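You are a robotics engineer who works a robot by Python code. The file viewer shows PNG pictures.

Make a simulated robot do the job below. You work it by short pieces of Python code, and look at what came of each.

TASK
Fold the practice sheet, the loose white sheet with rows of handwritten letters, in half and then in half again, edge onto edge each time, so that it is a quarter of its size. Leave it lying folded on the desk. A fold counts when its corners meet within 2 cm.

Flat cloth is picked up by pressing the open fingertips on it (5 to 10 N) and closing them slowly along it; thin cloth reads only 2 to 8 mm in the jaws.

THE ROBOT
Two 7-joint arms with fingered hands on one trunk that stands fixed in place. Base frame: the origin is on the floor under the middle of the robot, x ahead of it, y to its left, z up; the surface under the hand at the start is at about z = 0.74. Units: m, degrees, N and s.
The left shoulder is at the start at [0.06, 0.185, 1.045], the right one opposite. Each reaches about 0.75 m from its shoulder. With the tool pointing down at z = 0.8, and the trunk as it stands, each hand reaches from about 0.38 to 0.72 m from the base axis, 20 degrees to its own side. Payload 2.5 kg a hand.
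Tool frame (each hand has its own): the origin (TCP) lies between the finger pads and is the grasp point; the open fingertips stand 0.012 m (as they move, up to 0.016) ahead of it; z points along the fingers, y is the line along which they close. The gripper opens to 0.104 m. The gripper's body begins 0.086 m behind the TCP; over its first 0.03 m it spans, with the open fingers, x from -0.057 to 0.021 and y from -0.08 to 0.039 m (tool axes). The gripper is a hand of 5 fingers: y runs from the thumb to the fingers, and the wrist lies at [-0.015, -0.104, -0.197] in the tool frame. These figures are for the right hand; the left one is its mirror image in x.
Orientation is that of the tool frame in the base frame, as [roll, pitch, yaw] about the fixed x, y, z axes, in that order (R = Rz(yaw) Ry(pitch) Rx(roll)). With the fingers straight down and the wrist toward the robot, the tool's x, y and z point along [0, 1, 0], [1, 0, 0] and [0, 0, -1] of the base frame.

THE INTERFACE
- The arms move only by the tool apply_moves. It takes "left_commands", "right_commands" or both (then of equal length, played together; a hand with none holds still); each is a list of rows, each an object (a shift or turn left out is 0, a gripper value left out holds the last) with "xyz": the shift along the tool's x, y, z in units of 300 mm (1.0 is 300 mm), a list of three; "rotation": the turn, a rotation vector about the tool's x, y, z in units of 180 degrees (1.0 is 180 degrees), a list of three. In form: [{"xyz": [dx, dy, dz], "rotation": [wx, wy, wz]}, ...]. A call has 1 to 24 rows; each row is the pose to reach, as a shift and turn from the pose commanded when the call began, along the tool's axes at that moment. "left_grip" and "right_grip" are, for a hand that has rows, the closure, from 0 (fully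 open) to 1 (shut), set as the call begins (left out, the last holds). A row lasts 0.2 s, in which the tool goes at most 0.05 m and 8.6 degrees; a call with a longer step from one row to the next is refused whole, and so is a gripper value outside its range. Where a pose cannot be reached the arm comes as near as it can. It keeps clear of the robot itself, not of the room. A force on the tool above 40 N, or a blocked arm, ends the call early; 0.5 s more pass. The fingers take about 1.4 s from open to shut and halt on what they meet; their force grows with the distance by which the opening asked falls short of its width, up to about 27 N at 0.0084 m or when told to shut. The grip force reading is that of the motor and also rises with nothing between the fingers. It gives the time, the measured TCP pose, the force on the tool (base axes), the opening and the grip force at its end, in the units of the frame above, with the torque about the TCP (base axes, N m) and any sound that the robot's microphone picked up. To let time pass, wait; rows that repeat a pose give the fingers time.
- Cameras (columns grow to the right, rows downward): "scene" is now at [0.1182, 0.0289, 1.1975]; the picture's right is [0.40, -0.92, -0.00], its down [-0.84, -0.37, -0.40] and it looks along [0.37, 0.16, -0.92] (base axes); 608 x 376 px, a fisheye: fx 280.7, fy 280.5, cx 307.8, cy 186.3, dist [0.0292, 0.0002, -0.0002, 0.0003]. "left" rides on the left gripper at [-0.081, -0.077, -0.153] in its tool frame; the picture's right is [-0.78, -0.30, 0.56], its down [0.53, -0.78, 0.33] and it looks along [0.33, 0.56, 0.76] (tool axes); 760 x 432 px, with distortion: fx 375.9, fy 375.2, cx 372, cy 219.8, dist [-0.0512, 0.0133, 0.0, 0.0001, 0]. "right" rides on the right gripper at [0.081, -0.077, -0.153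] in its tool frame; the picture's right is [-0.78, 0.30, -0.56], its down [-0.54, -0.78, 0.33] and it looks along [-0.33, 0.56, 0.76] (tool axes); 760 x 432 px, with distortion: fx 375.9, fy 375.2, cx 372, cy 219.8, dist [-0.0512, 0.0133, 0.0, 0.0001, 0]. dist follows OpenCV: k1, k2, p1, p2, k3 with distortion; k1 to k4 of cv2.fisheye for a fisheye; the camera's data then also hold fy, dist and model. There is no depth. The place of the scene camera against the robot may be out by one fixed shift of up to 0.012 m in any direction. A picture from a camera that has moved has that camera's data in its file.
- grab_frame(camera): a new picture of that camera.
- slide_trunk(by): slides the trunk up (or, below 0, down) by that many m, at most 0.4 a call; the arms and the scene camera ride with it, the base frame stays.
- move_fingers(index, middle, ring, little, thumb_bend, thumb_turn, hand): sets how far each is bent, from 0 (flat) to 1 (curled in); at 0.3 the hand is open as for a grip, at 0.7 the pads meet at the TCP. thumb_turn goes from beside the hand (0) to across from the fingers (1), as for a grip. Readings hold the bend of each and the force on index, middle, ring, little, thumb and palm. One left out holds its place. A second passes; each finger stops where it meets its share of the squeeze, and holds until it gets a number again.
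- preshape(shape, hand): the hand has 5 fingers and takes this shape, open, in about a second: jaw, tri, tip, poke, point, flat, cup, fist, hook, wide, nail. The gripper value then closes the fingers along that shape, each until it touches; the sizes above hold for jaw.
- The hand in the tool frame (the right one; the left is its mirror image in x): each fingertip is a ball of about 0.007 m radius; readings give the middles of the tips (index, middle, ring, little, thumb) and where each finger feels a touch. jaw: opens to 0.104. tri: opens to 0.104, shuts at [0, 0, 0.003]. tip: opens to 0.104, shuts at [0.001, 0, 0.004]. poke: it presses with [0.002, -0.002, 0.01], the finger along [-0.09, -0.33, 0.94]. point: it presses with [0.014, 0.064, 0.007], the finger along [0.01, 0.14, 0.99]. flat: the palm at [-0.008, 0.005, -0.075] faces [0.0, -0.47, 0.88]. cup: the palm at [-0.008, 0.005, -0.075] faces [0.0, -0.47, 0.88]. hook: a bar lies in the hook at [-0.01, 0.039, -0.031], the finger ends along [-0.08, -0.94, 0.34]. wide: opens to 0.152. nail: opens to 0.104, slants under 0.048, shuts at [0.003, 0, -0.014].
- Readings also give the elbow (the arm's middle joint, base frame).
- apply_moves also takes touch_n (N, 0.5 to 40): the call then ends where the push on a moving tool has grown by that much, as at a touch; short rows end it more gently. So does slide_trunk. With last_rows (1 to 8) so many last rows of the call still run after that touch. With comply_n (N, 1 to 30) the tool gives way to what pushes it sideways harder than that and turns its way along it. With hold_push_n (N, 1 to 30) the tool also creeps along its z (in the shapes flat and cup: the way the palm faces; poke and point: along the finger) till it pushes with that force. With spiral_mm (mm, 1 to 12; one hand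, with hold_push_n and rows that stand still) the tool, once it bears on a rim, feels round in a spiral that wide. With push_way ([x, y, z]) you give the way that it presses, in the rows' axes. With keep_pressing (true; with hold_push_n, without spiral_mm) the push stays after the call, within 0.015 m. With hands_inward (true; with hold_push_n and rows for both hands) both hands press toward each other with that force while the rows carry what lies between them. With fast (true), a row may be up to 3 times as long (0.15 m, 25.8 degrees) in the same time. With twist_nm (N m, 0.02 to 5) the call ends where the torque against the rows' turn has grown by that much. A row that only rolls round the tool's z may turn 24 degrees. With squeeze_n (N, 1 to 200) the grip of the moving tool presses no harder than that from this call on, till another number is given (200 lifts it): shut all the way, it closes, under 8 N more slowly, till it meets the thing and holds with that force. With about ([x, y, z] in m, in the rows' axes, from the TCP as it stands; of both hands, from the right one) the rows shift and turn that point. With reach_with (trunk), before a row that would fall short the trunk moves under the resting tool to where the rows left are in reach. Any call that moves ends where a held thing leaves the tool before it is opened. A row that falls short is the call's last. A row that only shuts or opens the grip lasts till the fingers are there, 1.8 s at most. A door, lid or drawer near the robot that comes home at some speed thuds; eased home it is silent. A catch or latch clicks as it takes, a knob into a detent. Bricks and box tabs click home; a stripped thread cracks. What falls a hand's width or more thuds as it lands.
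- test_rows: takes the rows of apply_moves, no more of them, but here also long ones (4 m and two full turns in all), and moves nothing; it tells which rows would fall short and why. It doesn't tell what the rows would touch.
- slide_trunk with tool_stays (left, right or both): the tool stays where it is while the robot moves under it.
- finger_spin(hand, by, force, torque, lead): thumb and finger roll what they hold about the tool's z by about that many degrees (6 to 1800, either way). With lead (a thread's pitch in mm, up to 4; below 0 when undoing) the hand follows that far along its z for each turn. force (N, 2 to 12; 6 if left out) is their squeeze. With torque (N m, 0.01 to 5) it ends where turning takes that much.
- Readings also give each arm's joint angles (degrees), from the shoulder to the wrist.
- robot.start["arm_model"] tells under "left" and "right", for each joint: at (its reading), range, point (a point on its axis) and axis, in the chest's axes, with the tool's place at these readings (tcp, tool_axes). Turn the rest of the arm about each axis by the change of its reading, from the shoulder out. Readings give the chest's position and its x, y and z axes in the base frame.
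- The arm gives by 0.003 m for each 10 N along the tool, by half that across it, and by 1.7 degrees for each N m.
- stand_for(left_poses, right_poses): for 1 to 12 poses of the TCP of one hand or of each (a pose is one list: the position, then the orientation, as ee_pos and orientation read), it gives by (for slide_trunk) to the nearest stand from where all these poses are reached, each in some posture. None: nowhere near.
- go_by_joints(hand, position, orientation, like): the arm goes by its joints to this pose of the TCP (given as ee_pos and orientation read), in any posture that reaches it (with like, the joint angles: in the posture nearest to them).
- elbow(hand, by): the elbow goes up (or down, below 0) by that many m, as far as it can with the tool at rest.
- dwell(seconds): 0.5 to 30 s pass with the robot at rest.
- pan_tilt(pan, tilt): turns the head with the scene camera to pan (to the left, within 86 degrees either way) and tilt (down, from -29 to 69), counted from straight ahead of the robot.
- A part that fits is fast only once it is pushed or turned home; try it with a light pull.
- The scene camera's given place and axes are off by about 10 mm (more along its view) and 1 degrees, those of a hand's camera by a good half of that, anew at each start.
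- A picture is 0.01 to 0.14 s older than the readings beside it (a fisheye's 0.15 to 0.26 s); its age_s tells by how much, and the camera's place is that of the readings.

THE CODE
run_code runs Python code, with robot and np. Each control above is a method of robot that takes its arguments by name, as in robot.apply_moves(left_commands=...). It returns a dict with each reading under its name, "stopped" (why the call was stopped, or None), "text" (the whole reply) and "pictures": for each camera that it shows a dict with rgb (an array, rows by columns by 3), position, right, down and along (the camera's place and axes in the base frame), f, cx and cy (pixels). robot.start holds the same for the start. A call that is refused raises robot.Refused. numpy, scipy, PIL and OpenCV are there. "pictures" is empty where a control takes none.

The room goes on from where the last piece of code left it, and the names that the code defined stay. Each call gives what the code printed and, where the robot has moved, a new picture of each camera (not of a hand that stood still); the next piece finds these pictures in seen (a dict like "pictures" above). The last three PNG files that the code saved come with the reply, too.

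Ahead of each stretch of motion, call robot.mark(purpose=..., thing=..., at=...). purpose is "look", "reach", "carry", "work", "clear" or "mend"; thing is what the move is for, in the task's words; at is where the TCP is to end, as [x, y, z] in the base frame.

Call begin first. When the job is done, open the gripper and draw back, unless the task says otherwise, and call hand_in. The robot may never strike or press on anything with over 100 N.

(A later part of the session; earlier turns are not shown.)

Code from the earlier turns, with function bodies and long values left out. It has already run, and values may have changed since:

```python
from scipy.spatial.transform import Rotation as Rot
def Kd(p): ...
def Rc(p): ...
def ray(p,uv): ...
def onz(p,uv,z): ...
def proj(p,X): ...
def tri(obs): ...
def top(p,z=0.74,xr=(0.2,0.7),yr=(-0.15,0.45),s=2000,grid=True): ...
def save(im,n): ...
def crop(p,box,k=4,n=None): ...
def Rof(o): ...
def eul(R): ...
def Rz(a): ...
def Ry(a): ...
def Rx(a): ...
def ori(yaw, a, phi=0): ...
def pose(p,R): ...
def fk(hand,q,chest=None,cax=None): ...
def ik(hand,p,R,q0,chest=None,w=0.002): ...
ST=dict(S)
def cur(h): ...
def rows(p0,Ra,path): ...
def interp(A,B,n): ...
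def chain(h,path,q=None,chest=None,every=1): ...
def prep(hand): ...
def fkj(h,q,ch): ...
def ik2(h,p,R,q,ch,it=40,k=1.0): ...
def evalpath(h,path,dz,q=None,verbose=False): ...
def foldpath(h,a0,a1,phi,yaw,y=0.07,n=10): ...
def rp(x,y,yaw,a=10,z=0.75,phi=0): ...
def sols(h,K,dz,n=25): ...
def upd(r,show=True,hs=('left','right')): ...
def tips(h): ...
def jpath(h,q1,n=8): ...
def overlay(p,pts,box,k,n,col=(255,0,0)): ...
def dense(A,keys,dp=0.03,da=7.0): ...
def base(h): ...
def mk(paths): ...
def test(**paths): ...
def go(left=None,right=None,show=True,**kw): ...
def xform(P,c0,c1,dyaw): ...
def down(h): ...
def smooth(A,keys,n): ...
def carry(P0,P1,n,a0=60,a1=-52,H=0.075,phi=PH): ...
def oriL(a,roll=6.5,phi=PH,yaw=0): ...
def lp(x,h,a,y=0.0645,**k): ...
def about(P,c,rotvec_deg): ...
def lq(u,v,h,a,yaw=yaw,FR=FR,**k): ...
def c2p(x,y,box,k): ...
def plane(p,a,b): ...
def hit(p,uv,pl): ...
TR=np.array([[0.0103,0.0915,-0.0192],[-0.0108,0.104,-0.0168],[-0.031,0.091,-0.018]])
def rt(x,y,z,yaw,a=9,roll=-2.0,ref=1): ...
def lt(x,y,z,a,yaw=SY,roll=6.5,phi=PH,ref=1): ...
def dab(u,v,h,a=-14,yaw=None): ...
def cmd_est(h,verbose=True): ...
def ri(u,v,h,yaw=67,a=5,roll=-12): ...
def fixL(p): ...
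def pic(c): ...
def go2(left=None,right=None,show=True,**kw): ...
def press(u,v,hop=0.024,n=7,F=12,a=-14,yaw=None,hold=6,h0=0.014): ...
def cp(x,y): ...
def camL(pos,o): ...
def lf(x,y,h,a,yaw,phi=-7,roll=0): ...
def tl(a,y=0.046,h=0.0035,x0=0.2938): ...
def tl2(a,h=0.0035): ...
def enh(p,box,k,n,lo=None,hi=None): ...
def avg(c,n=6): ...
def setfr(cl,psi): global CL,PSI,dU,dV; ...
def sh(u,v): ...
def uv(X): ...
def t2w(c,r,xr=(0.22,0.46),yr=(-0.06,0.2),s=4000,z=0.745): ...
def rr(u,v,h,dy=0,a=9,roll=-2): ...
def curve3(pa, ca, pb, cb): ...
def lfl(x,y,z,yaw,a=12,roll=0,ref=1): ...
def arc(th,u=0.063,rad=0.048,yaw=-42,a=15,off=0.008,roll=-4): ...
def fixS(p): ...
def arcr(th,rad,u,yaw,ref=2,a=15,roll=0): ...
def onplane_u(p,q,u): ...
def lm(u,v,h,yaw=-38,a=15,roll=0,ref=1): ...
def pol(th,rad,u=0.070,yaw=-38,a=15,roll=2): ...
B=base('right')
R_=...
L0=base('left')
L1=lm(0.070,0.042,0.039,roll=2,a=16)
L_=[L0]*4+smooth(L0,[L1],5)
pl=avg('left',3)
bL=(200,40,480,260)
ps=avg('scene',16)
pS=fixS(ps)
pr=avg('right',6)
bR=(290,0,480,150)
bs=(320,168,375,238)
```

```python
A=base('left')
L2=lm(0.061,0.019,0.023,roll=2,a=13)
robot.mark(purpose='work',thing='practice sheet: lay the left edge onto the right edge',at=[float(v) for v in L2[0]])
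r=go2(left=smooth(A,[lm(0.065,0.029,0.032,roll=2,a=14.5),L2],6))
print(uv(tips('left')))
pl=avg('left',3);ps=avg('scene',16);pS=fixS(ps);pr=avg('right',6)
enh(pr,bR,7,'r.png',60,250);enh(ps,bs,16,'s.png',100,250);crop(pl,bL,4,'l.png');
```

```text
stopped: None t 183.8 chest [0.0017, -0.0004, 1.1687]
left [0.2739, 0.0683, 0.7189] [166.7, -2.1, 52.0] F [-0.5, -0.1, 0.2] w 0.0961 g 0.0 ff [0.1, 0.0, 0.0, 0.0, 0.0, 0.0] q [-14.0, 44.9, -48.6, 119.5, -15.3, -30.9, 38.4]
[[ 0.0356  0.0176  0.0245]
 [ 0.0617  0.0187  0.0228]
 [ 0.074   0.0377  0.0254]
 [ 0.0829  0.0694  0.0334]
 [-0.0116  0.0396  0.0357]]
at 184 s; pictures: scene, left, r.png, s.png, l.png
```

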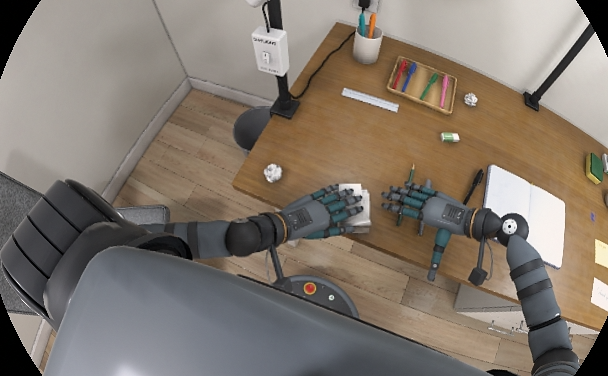

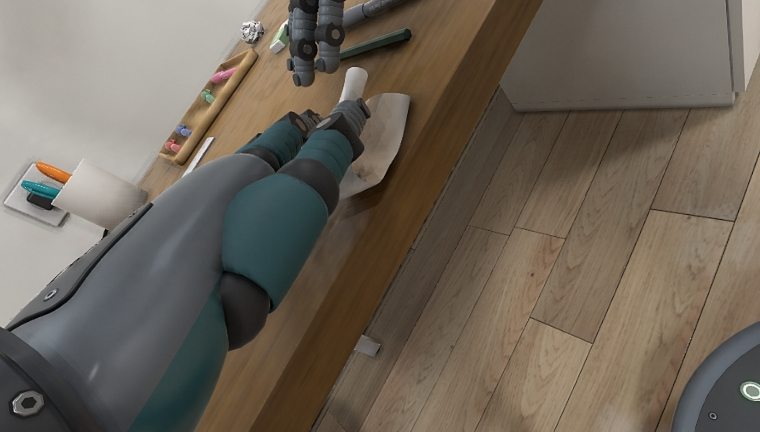

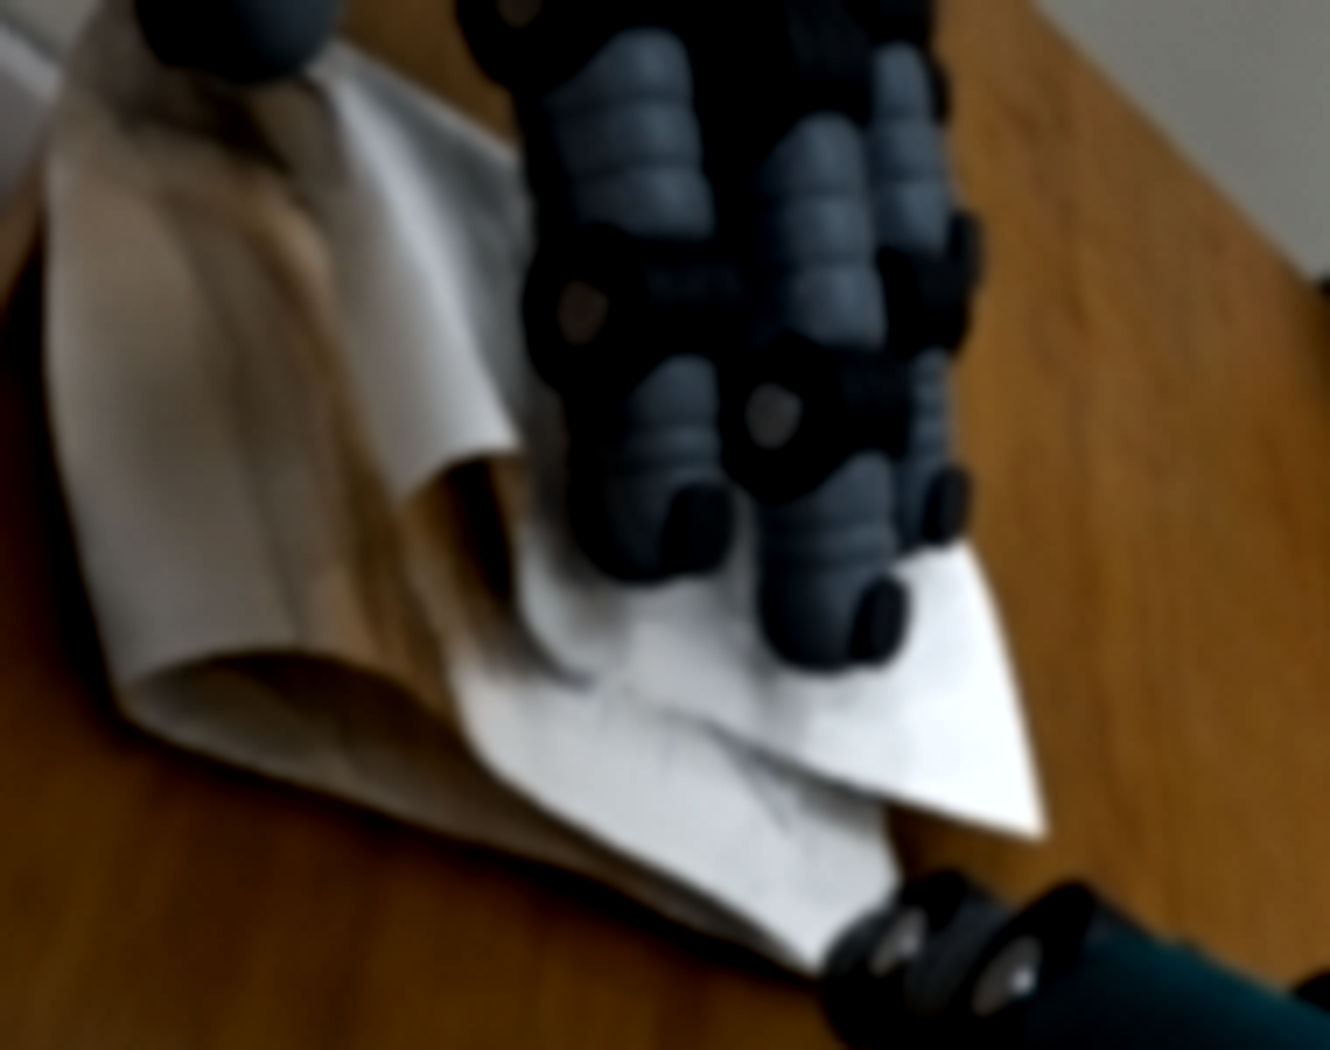

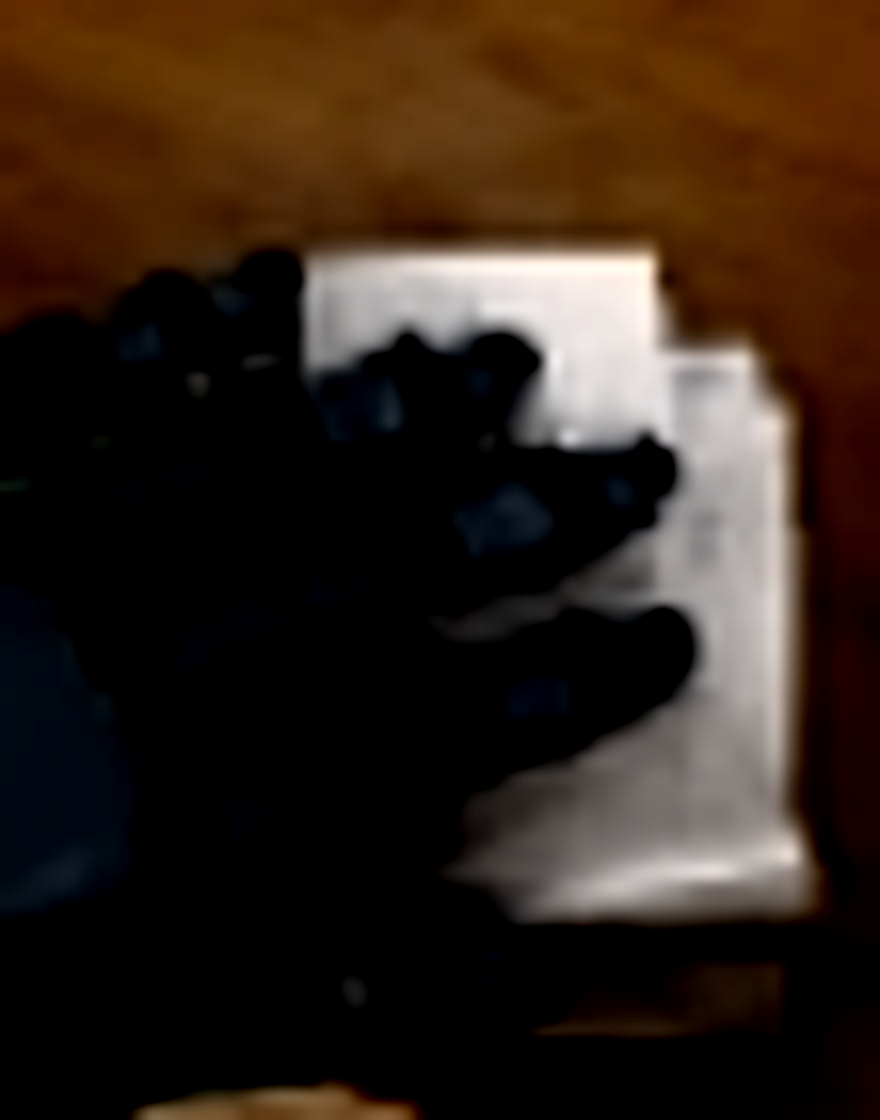

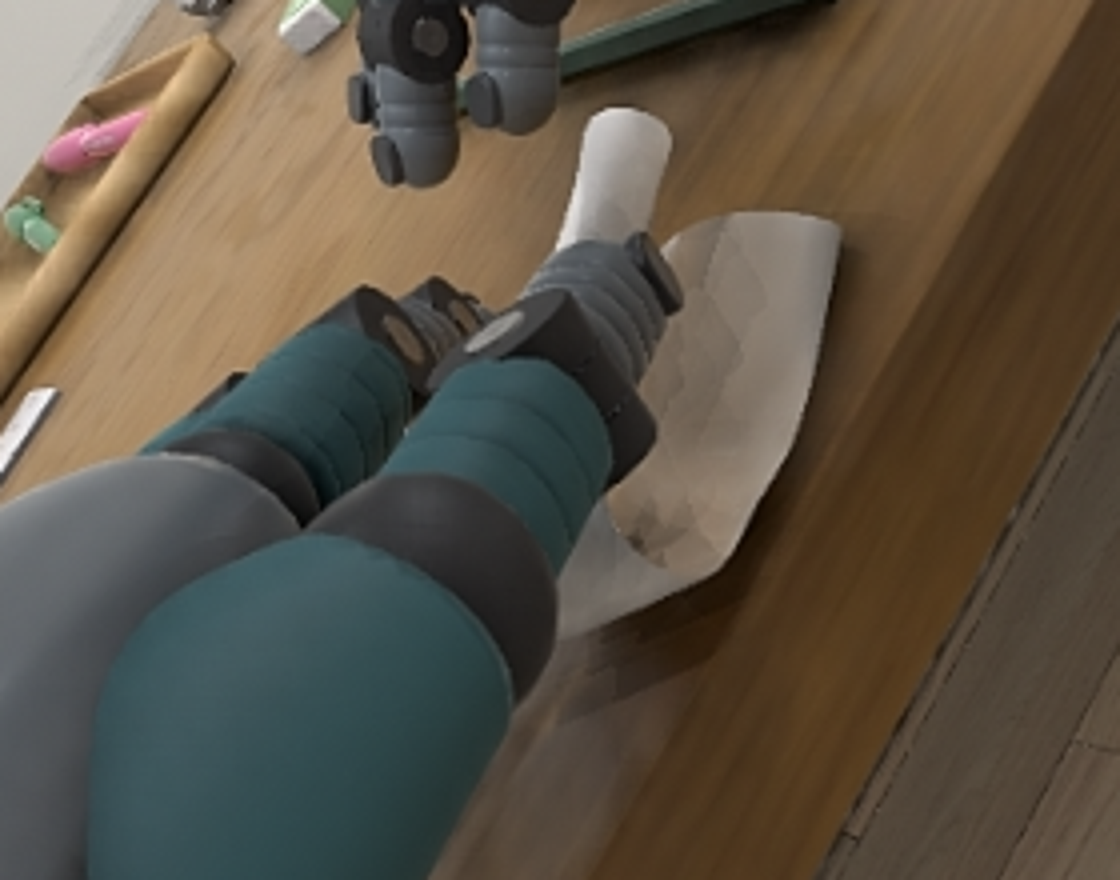

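```python
for nm,a,b,c in [('CR',(117,700),(782,1032),(841,228)),('CL',(440,465),(815,890),(660,125)),('LL',(1050,838),(660,245),None)]:
    obs=[(pr,c2p(*a,bR,7)),(pS,c2p(*b,bs,16))]
    if c: obs.append((pl,c2p(*c,bL,4)))
    X,e=tri(obs);print(nm,uv(X),e)
print('lower right edge',np.round(uv(onz(pr,[c2p(*q,bR,7) for q in [(200,755),(400,820),(600,890),(800,972)]],0.7405)),3).tolist())
for z in [0.741,0.748,0.755]:
    print(z,'scene',np.round(uv(onz(pS,[c2p(*q,bs,16) for q in [(675,330),(755,348),(798,405),(803,550),(797,780)]],z))[:,:2],3).tolist())
for z in [0.745,0.75,0.755,0.76]:
    print(z,'inner edge',np.round(uv(onz(pr,[c2p(*q,bR,7) for q in [(470,745),(560,825),(700,905),(815,975),(888,810),(897,875)]],z))[:,:2],3).tolist())
print('apex',np.round(uv(onz(pS,[c2p(305,260,bs,16),c2p(305,360,bs,16)],0.752)),3),np.round(uv(onz(pl,[c2p(*q,bL,4) for q in [(722,570),(650,602),(560,640)]],0.746)),3))
```

```text
CR [[-0.0109 -0.0055  0.0012]] [array([ 4.5, -3.2]), array([0.9, 0.3]), array([4. , 3.9])]
CL [[-0.0002 -0.0032  0.0305]] [array([ 2.4, -1.1]), array([0.5, 0.6]), array([0.1, 2.8])]
LL [[0.1009 0.0105 0.0108]] [array([-0.3, -0.2]), array([ 0.1, -0.1])]
lower right edge [[-0.006, -0.012, 0.001], [0.014, -0.011, 0.001], [0.038, -0.011, 0.001], [0.064, -0.012, 0.001]]
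0.741 scene [[0.092, 0.007], [0.089, -0.004], [0.081, -0.01], [0.059, -0.01], [0.025, -0.007]]
0.748 scene [[0.089, 0.009], [0.086, -0.003], [0.078, -0.008], [0.056, -0.008], [0.023, -0.005]]
0.755 scene [[0.086, 0.01], [0.083, -0.001], [0.075, -0.007], [0.054, -0.006], [0.021, -0.004]]
0.745 inner edge [[0.021, -0.003], [0.03, -0.009], [0.046, -0.013], [0.06, -0.017], [0.081, 0.012], [0.079, 0.002]]
0.75 inner edge [[0.015, -0.01], [0.024, -0.015], [0.04, -0.019], [0.053, -0.023], [0.074, 0.005], [0.071, -0.004]]
0.755 inner edge [[0.01, -0.016], [0.018, -0.021], [0.033, -0.025], [0.046, -0.028], [0.066, -0.002], [0.064, -0.011]]
0.76 inner edge [[0.005, -0.022], [0.012, -0.027], [0.027, -0.031], [0.039, -0.034], [0.058, -0.009], [0.056, -0.017]]
apex [[0.096 0.061 0.012]
 [0.081 0.061 0.012]] [[-0.008  0.053  0.006]
 [ 0.004  0.055  0.006]
 [ 0.02   0.057  0.006]]
at 184 s; pictures: none, as the robot has not moved
```

```python
TRn=np.array(ST['right_fingertips']);print(TRn,ST['right_bend'])
def rq(u,v,h,yaw=81,a=9,roll=-2,ref=1):
    f=np.array([np.cos(np.radians(yaw)),np.sin(np.radians(yaw)),0])
    R=Rot.from_rotvec(np.radians(roll)*f).as_matrix()@ori(yaw,a);return (np.r_[sh(u,v),0.74+h]-R@TRn[ref],R)
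B=base('right')
T=rq(0.075,-0.0055,0.0035,yaw=73,roll=-8,ref=0)
pR=smooth(B,[rq(0.066,-0.016,0.03,yaw=76,roll=-6,ref=0),rq(0.075,-0.0055,0.017,yaw=73,roll=-8,ref=0),rq(0.075,-0.0055,0.009,yaw=73,roll=-8,ref=0)],7)+[rq(0.075,-0.0055,0.0055,yaw=73,roll=-8,ref=0),T]
for P in pR: print(np.round(uv(P[0]+TRn@P[1].T)[:3],3).tolist())
test(right=pR)
robot.mark(purpose='reach',thing='practice sheet: rim of the lower half',at=[float(v) for v in T[0]])
r=go2(right=pR)
print(uv(tips('right'))[:3]);print(uv(tips('left'))[:3])
pl=avg('left',3);ps=avg('scene',16);pS=fixS(ps);pr=avg('right',6)
bR=(300,20,490,170);enh(pr,bR,7,'r.png',60,250);enh(ps,bs,16,'s.png',60,250);crop(pl,bL,4,'l.png');
```

```text
[[ 0.0121  0.0924 -0.0188]
 [-0.0111  0.1048 -0.0164]
 [-0.0319  0.0952 -0.0218]
 [-0.0531  0.0749 -0.0347]
 [ 0.1074 -0.0434 -0.0881]] [0.04, 0.02, 0.01, 0.0, 0.06, 0.02]
[[0.046, -0.033, 0.031], [0.073, -0.034, 0.032], [0.085, -0.054, 0.037]]
[[0.053, -0.028, 0.032], [0.079, -0.03, 0.033], [0.091, -0.05, 0.039]]
[[0.06, -0.022, 0.032], [0.086, -0.025, 0.034], [0.097, -0.045, 0.039]]
[[0.067, -0.015, 0.029], [0.093, -0.018, 0.031], [0.103, -0.039, 0.038]]
[[0.073, -0.008, 0.024], [0.099, -0.013, 0.026], [0.108, -0.033, 0.033]]
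[[0.075, -0.005, 0.016], [0.101, -0.01, 0.019], [0.11, -0.031, 0.025]]
[[0.075, -0.006, 0.009], [0.101, -0.01, 0.012], [0.11, -0.031, 0.018]]
[[0.075, -0.006, 0.005], [0.101, -0.01, 0.008], [0.11, -0.031, 0.015]]
[[0.075, -0.006, 0.003], [0.101, -0.01, 0.006], [0.11, -0.031, 0.013]]
every row is in reach
right fingertips at the last pose, as now bent (base frame): [[0.38, -0.005, 0.743], [0.404, 0.0, 0.746], [0.421, -0.015, 0.752], [0.434, -0.042, 0.765], [0.24, -0.113, 0.777]]
stopped: None t 185.8 chest [0.0013, -0.0003, 1.1688]
right [0.3689, -0.095, 0.7139] [170.7, 7.7, 163.2] F [0.9, 0.1, 2.0] w 0.1654 g 0.1 ff [0.2, 0.0, 0.0, 0.0, 0.0, 0.0] q [10.9, 41.6, -42.7, 96.2, -107.1, 39.6, 120.2]
[[ 0.0741 -0.0083  0.0066]
 [ 0.0989 -0.0127  0.0082]
 [ 0.1081 -0.0333  0.0147]]
[[0.0349 0.0174 0.0244]
 [0.061  0.0185 0.0227]
 [0.0733 0.0374 0.0253]]
at 186 s; pictures: scene, right, r.png, s.png, l.png
```

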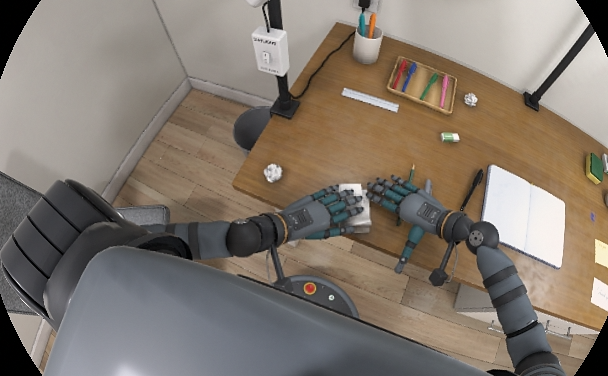

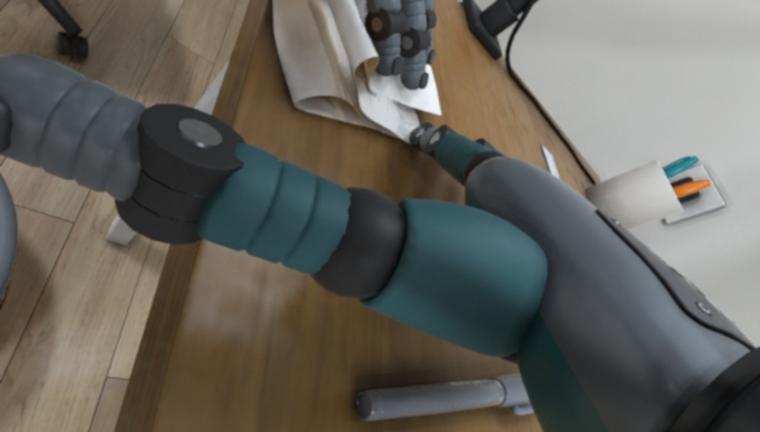

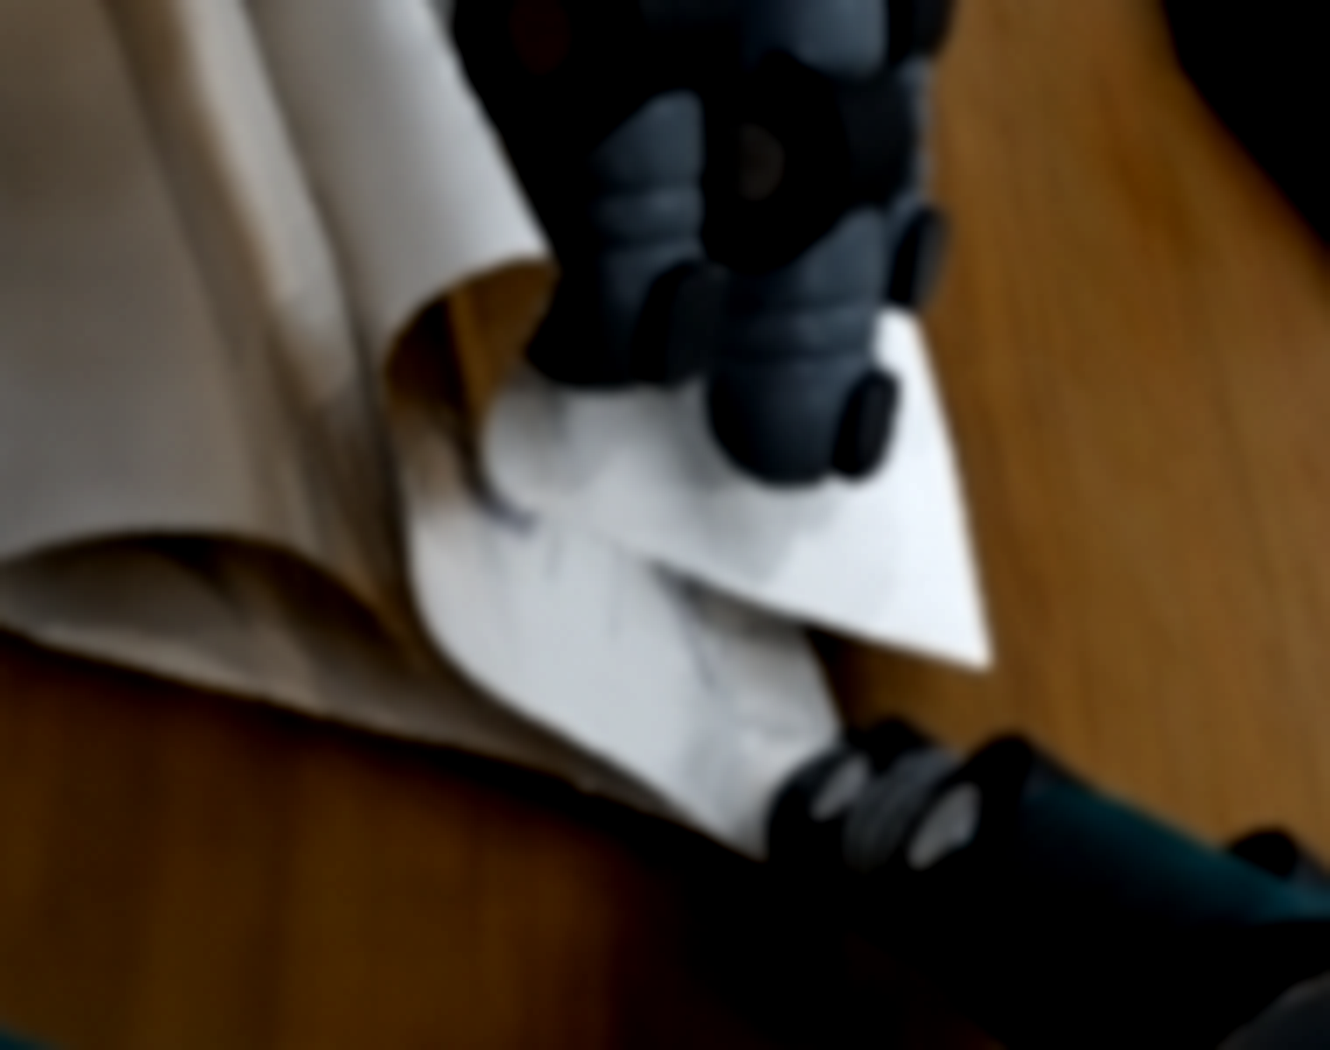

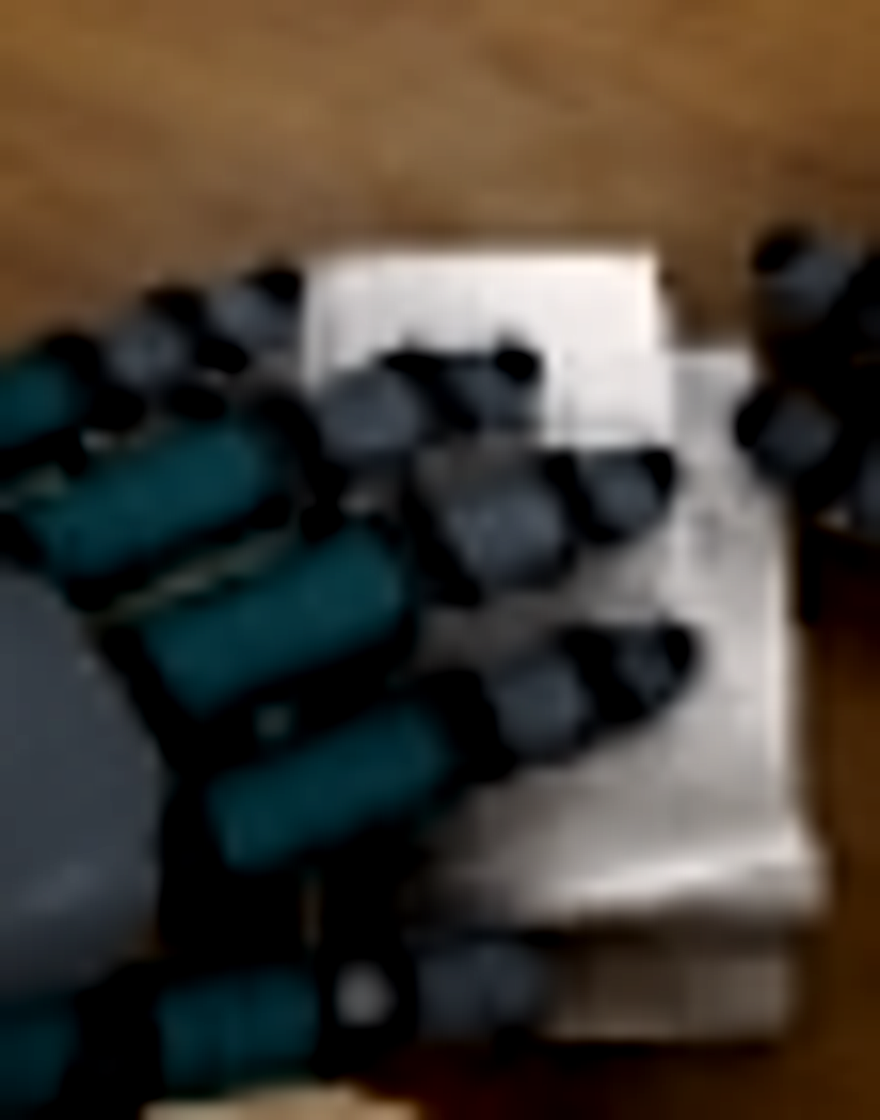

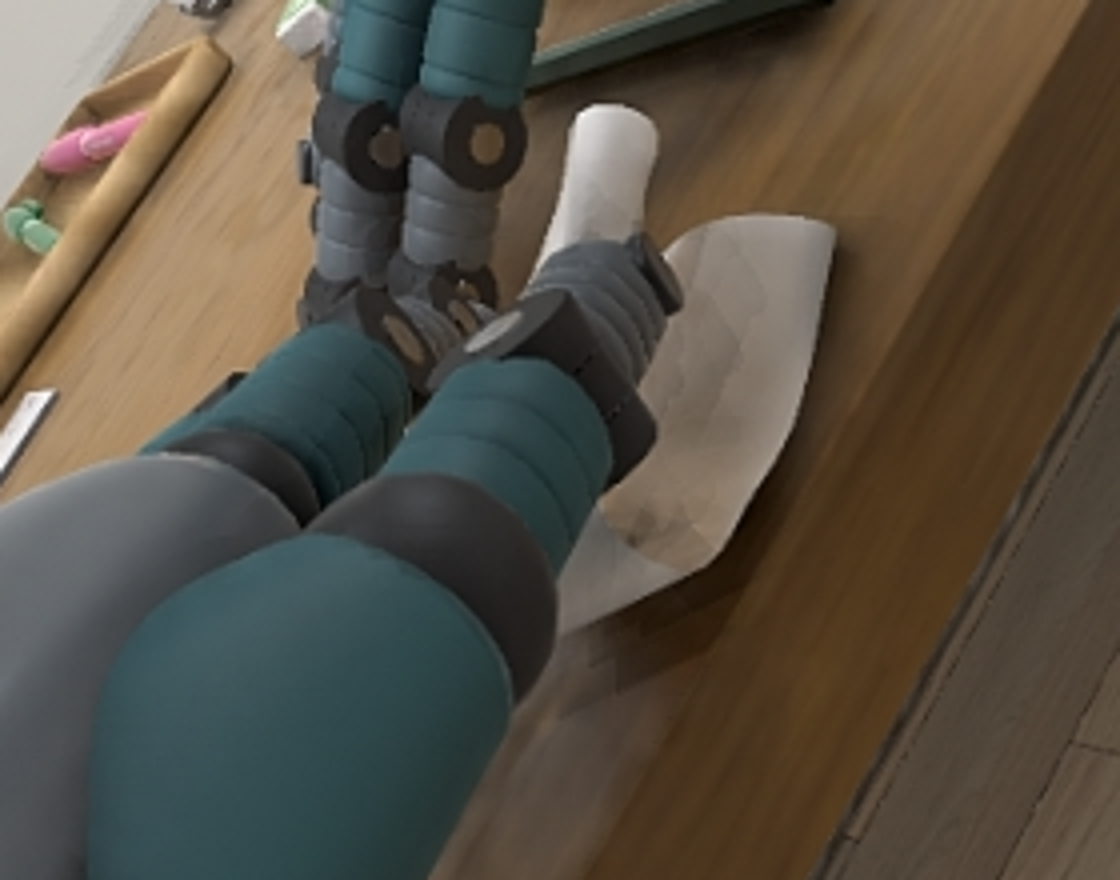

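```python
A=base('left')
L3=lm(0.0555,0.0075,0.016,yaw=-46,roll=1,a=13)
R3=rq(0.075,-0.0045,0.002,yaw=73,roll=-10,ref=0)
robot.mark(purpose='work',thing='practice sheet: draw the top corner onto the lower corner',at=[float(v) for v in L3[0]])
r=go2(left=[A]+smooth(A,[L3],5),right=[R3]*6)
print(uv(tips('right'))[:3]);print(uv(tips('left')))
pl=avg('left',3);ps=avg('scene',16);pS=fixS(ps);pr=avg('right',6)
bR=(280,20,470,170);enh(pr,bR,7,'r.png',60,250);enh(ps,bs,16,'s.png',60,250);crop(pl,bL,4,'l.png');
```

```text
stopped: None t 187.2 chest [0.0015, -0.0002, 1.1688]
left [0.2809, 0.0661, 0.7119] [167.1, -1.1, 44.1] F [-0.3, 0.2, 0.2] w 0.0961 g 0.1 ff [0.0, 0.0, 0.0, 0.1, 0.0, 0.0] q [-3.7, 49.3, -56.2, 115.8, -4.6, -25.1, 33.0]
right [0.3702, -0.0906, 0.7132] [170.3, 9.8, 163.2] F [-1.2, -1.0, 1.7] w 0.166 g 0.0 ff [0.1, 0.0, 0.1, 0.0, 0.0, 0.1] q [9.9, 41.6, -42.6, 96.7, -108.5, 37.6, 119.6]
[[ 0.0767 -0.0032  0.0072]
 [ 0.1005 -0.0084  0.0084]
 [ 0.1095 -0.0289  0.0156]]
[[ 0.0305  0.0094  0.0171]
 [ 0.0565  0.0069  0.0149]
 [ 0.0713  0.024   0.0173]
 [ 0.0846  0.0541  0.025 ]
 [-0.0137  0.039   0.029 ]]
at 187 s; pictures: scene, left, r.png, s.png, l.png
```

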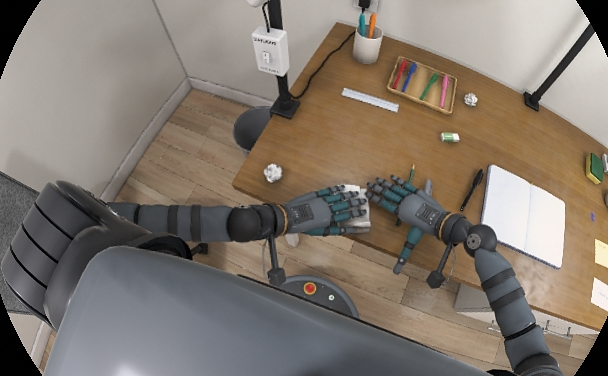

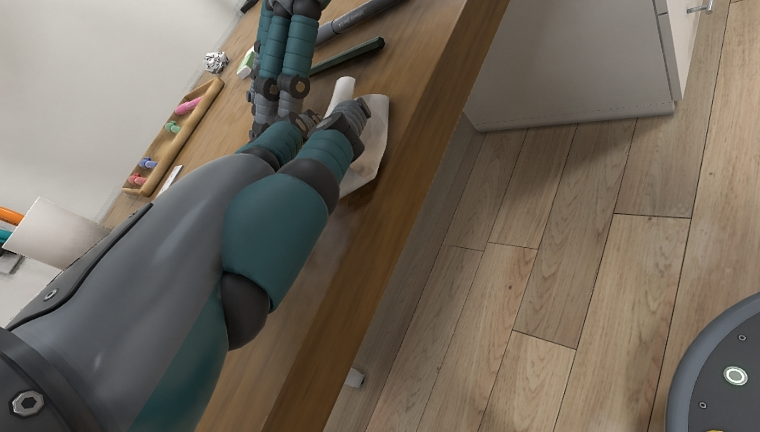

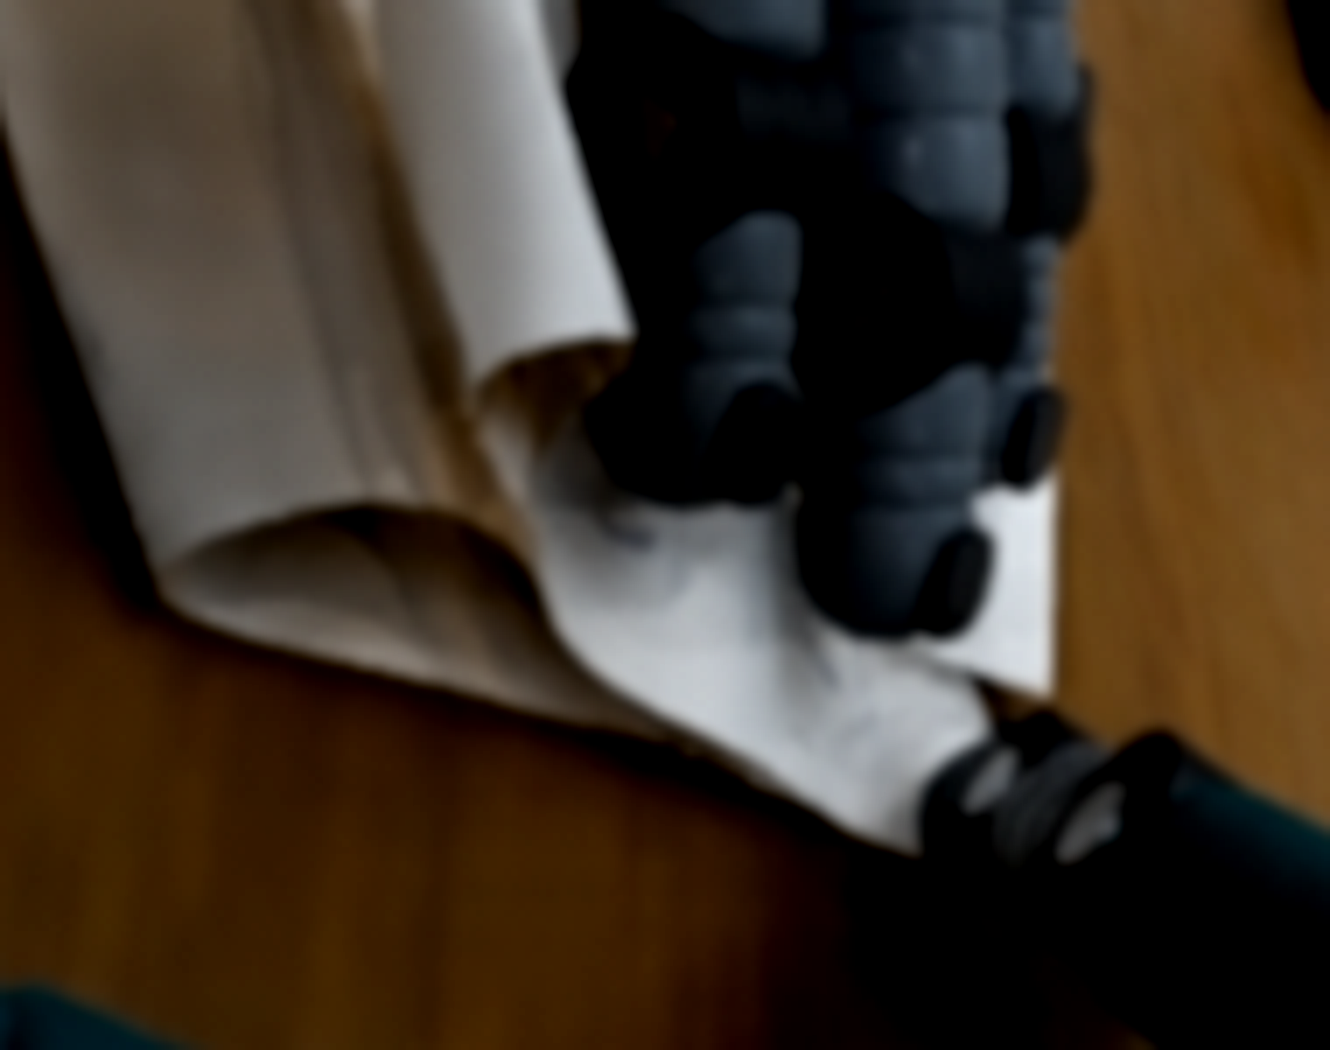

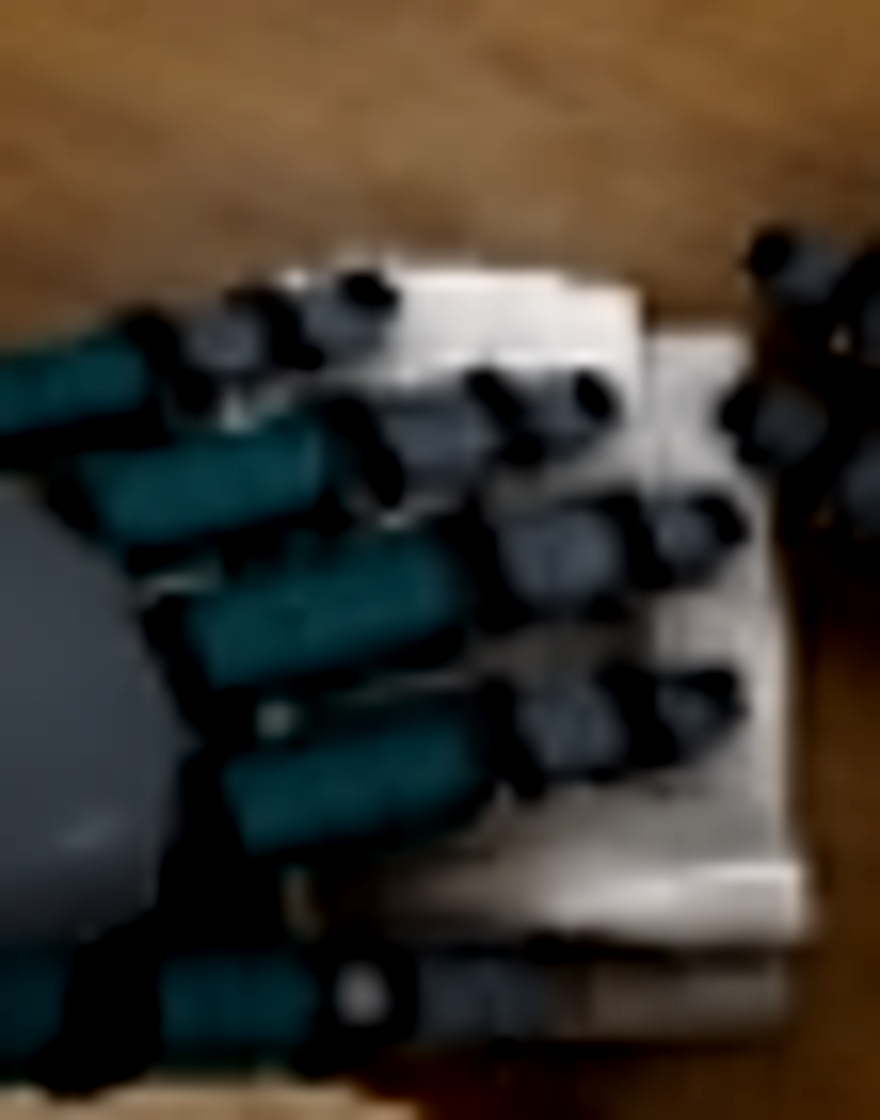

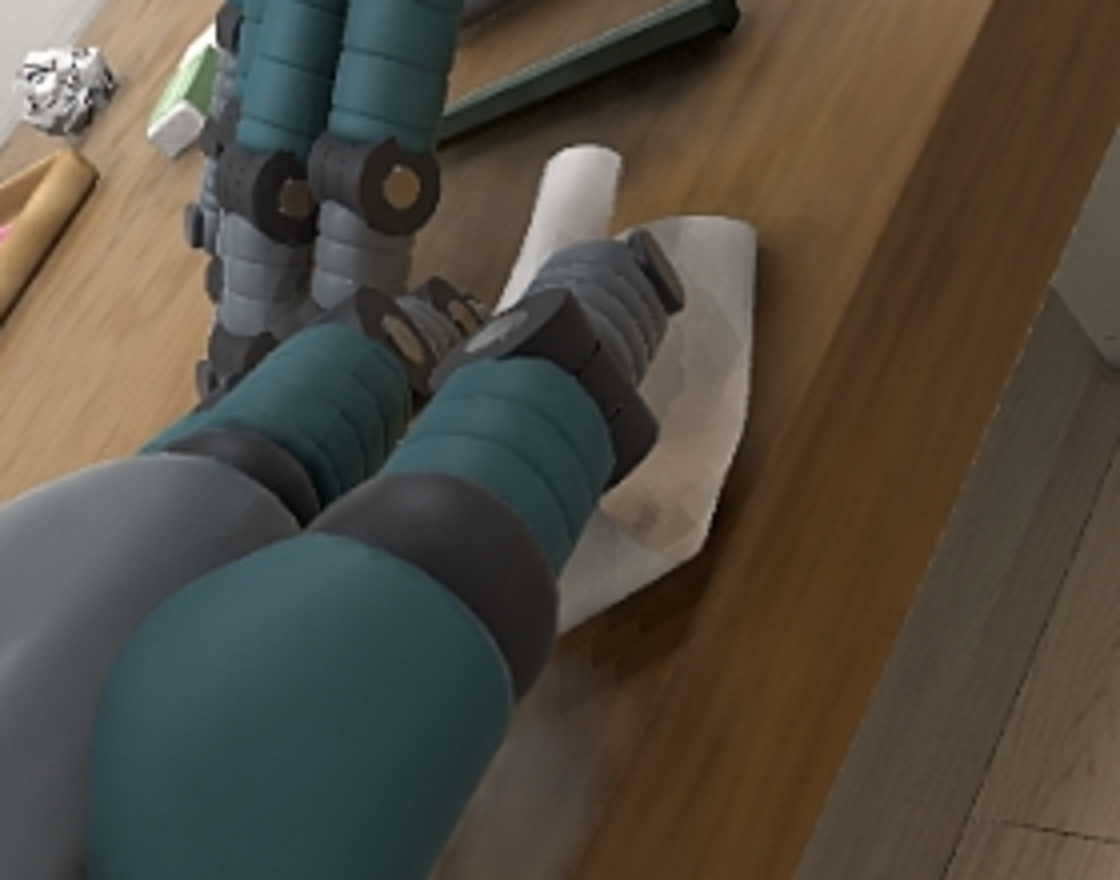

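```python
robot.mark(purpose='mend',thing='practice sheet: get a grip on the outer top layer with the ring finger',at=[float(v) for v in cur('left')[0]])
r=upd(robot.move_fingers(ring=0.10,hand='left'))
print(ST['left_bend'],ST['left_fingertips']);print(uv(tips('left')));print(uv(tips('right'))[:3])
pl=avg('left',3);ps=avg('scene',16);pS=fixS(ps);pr=avg('right',6)
bR=(280,20,470,170);enh(pr,bR,7,'r.png',60,250);enh(ps,bs,16,'s.png',60,250)
```

```text
stopped: None t 188.4 chest [0.0014, -0.0002, 1.1688]
left [0.2811, 0.0662, 0.7129] [166.9, -1.3, 44.1] F [1.1, -1.1, 1.6] w 0.0389 g 0.2 ff [0.0, 0.1, 0.1, 0.1, 0.0, 0.0] q [-3.9, 49.3, -56.0, 115.9, -4.8, -25.0, 33.0]
right [0.37, -0.0905, 0.7131] [170.3, 9.8, 163.2] F [1.2, -0.6, 2.7] w 0.166 g 0.2 ff [0.1, 0.0, 0.1, 0.1, 0.0, 0.1] q [9.9, 41.6, -42.6, 96.7, -108.5, 37.6, 119.7]
[0.01, 0.0, 0.07, 0.0, 0.7, 0.0] [[-0.0119, 0.0954, -0.0248], [0.0112, 0.1066, -0.0195], [0.0318, 0.0895, -0.0158], [0.0549, 0.075, -0.0352], [-0.0415, 0.0552, -0.0468]]
[[ 0.0305  0.0095  0.0184]
 [ 0.0565  0.007   0.0163]
 [ 0.0698  0.0295  0.0093]
 [ 0.0839  0.0552  0.0254]
 [-0.0138  0.0392  0.03  ]]
[[ 0.0766 -0.003   0.0071]
 [ 0.1004 -0.0082  0.0083]
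 [ 0.1094 -0.0288  0.0155]]
at 188 s; pictures: scene, left, r.png, s.png
```

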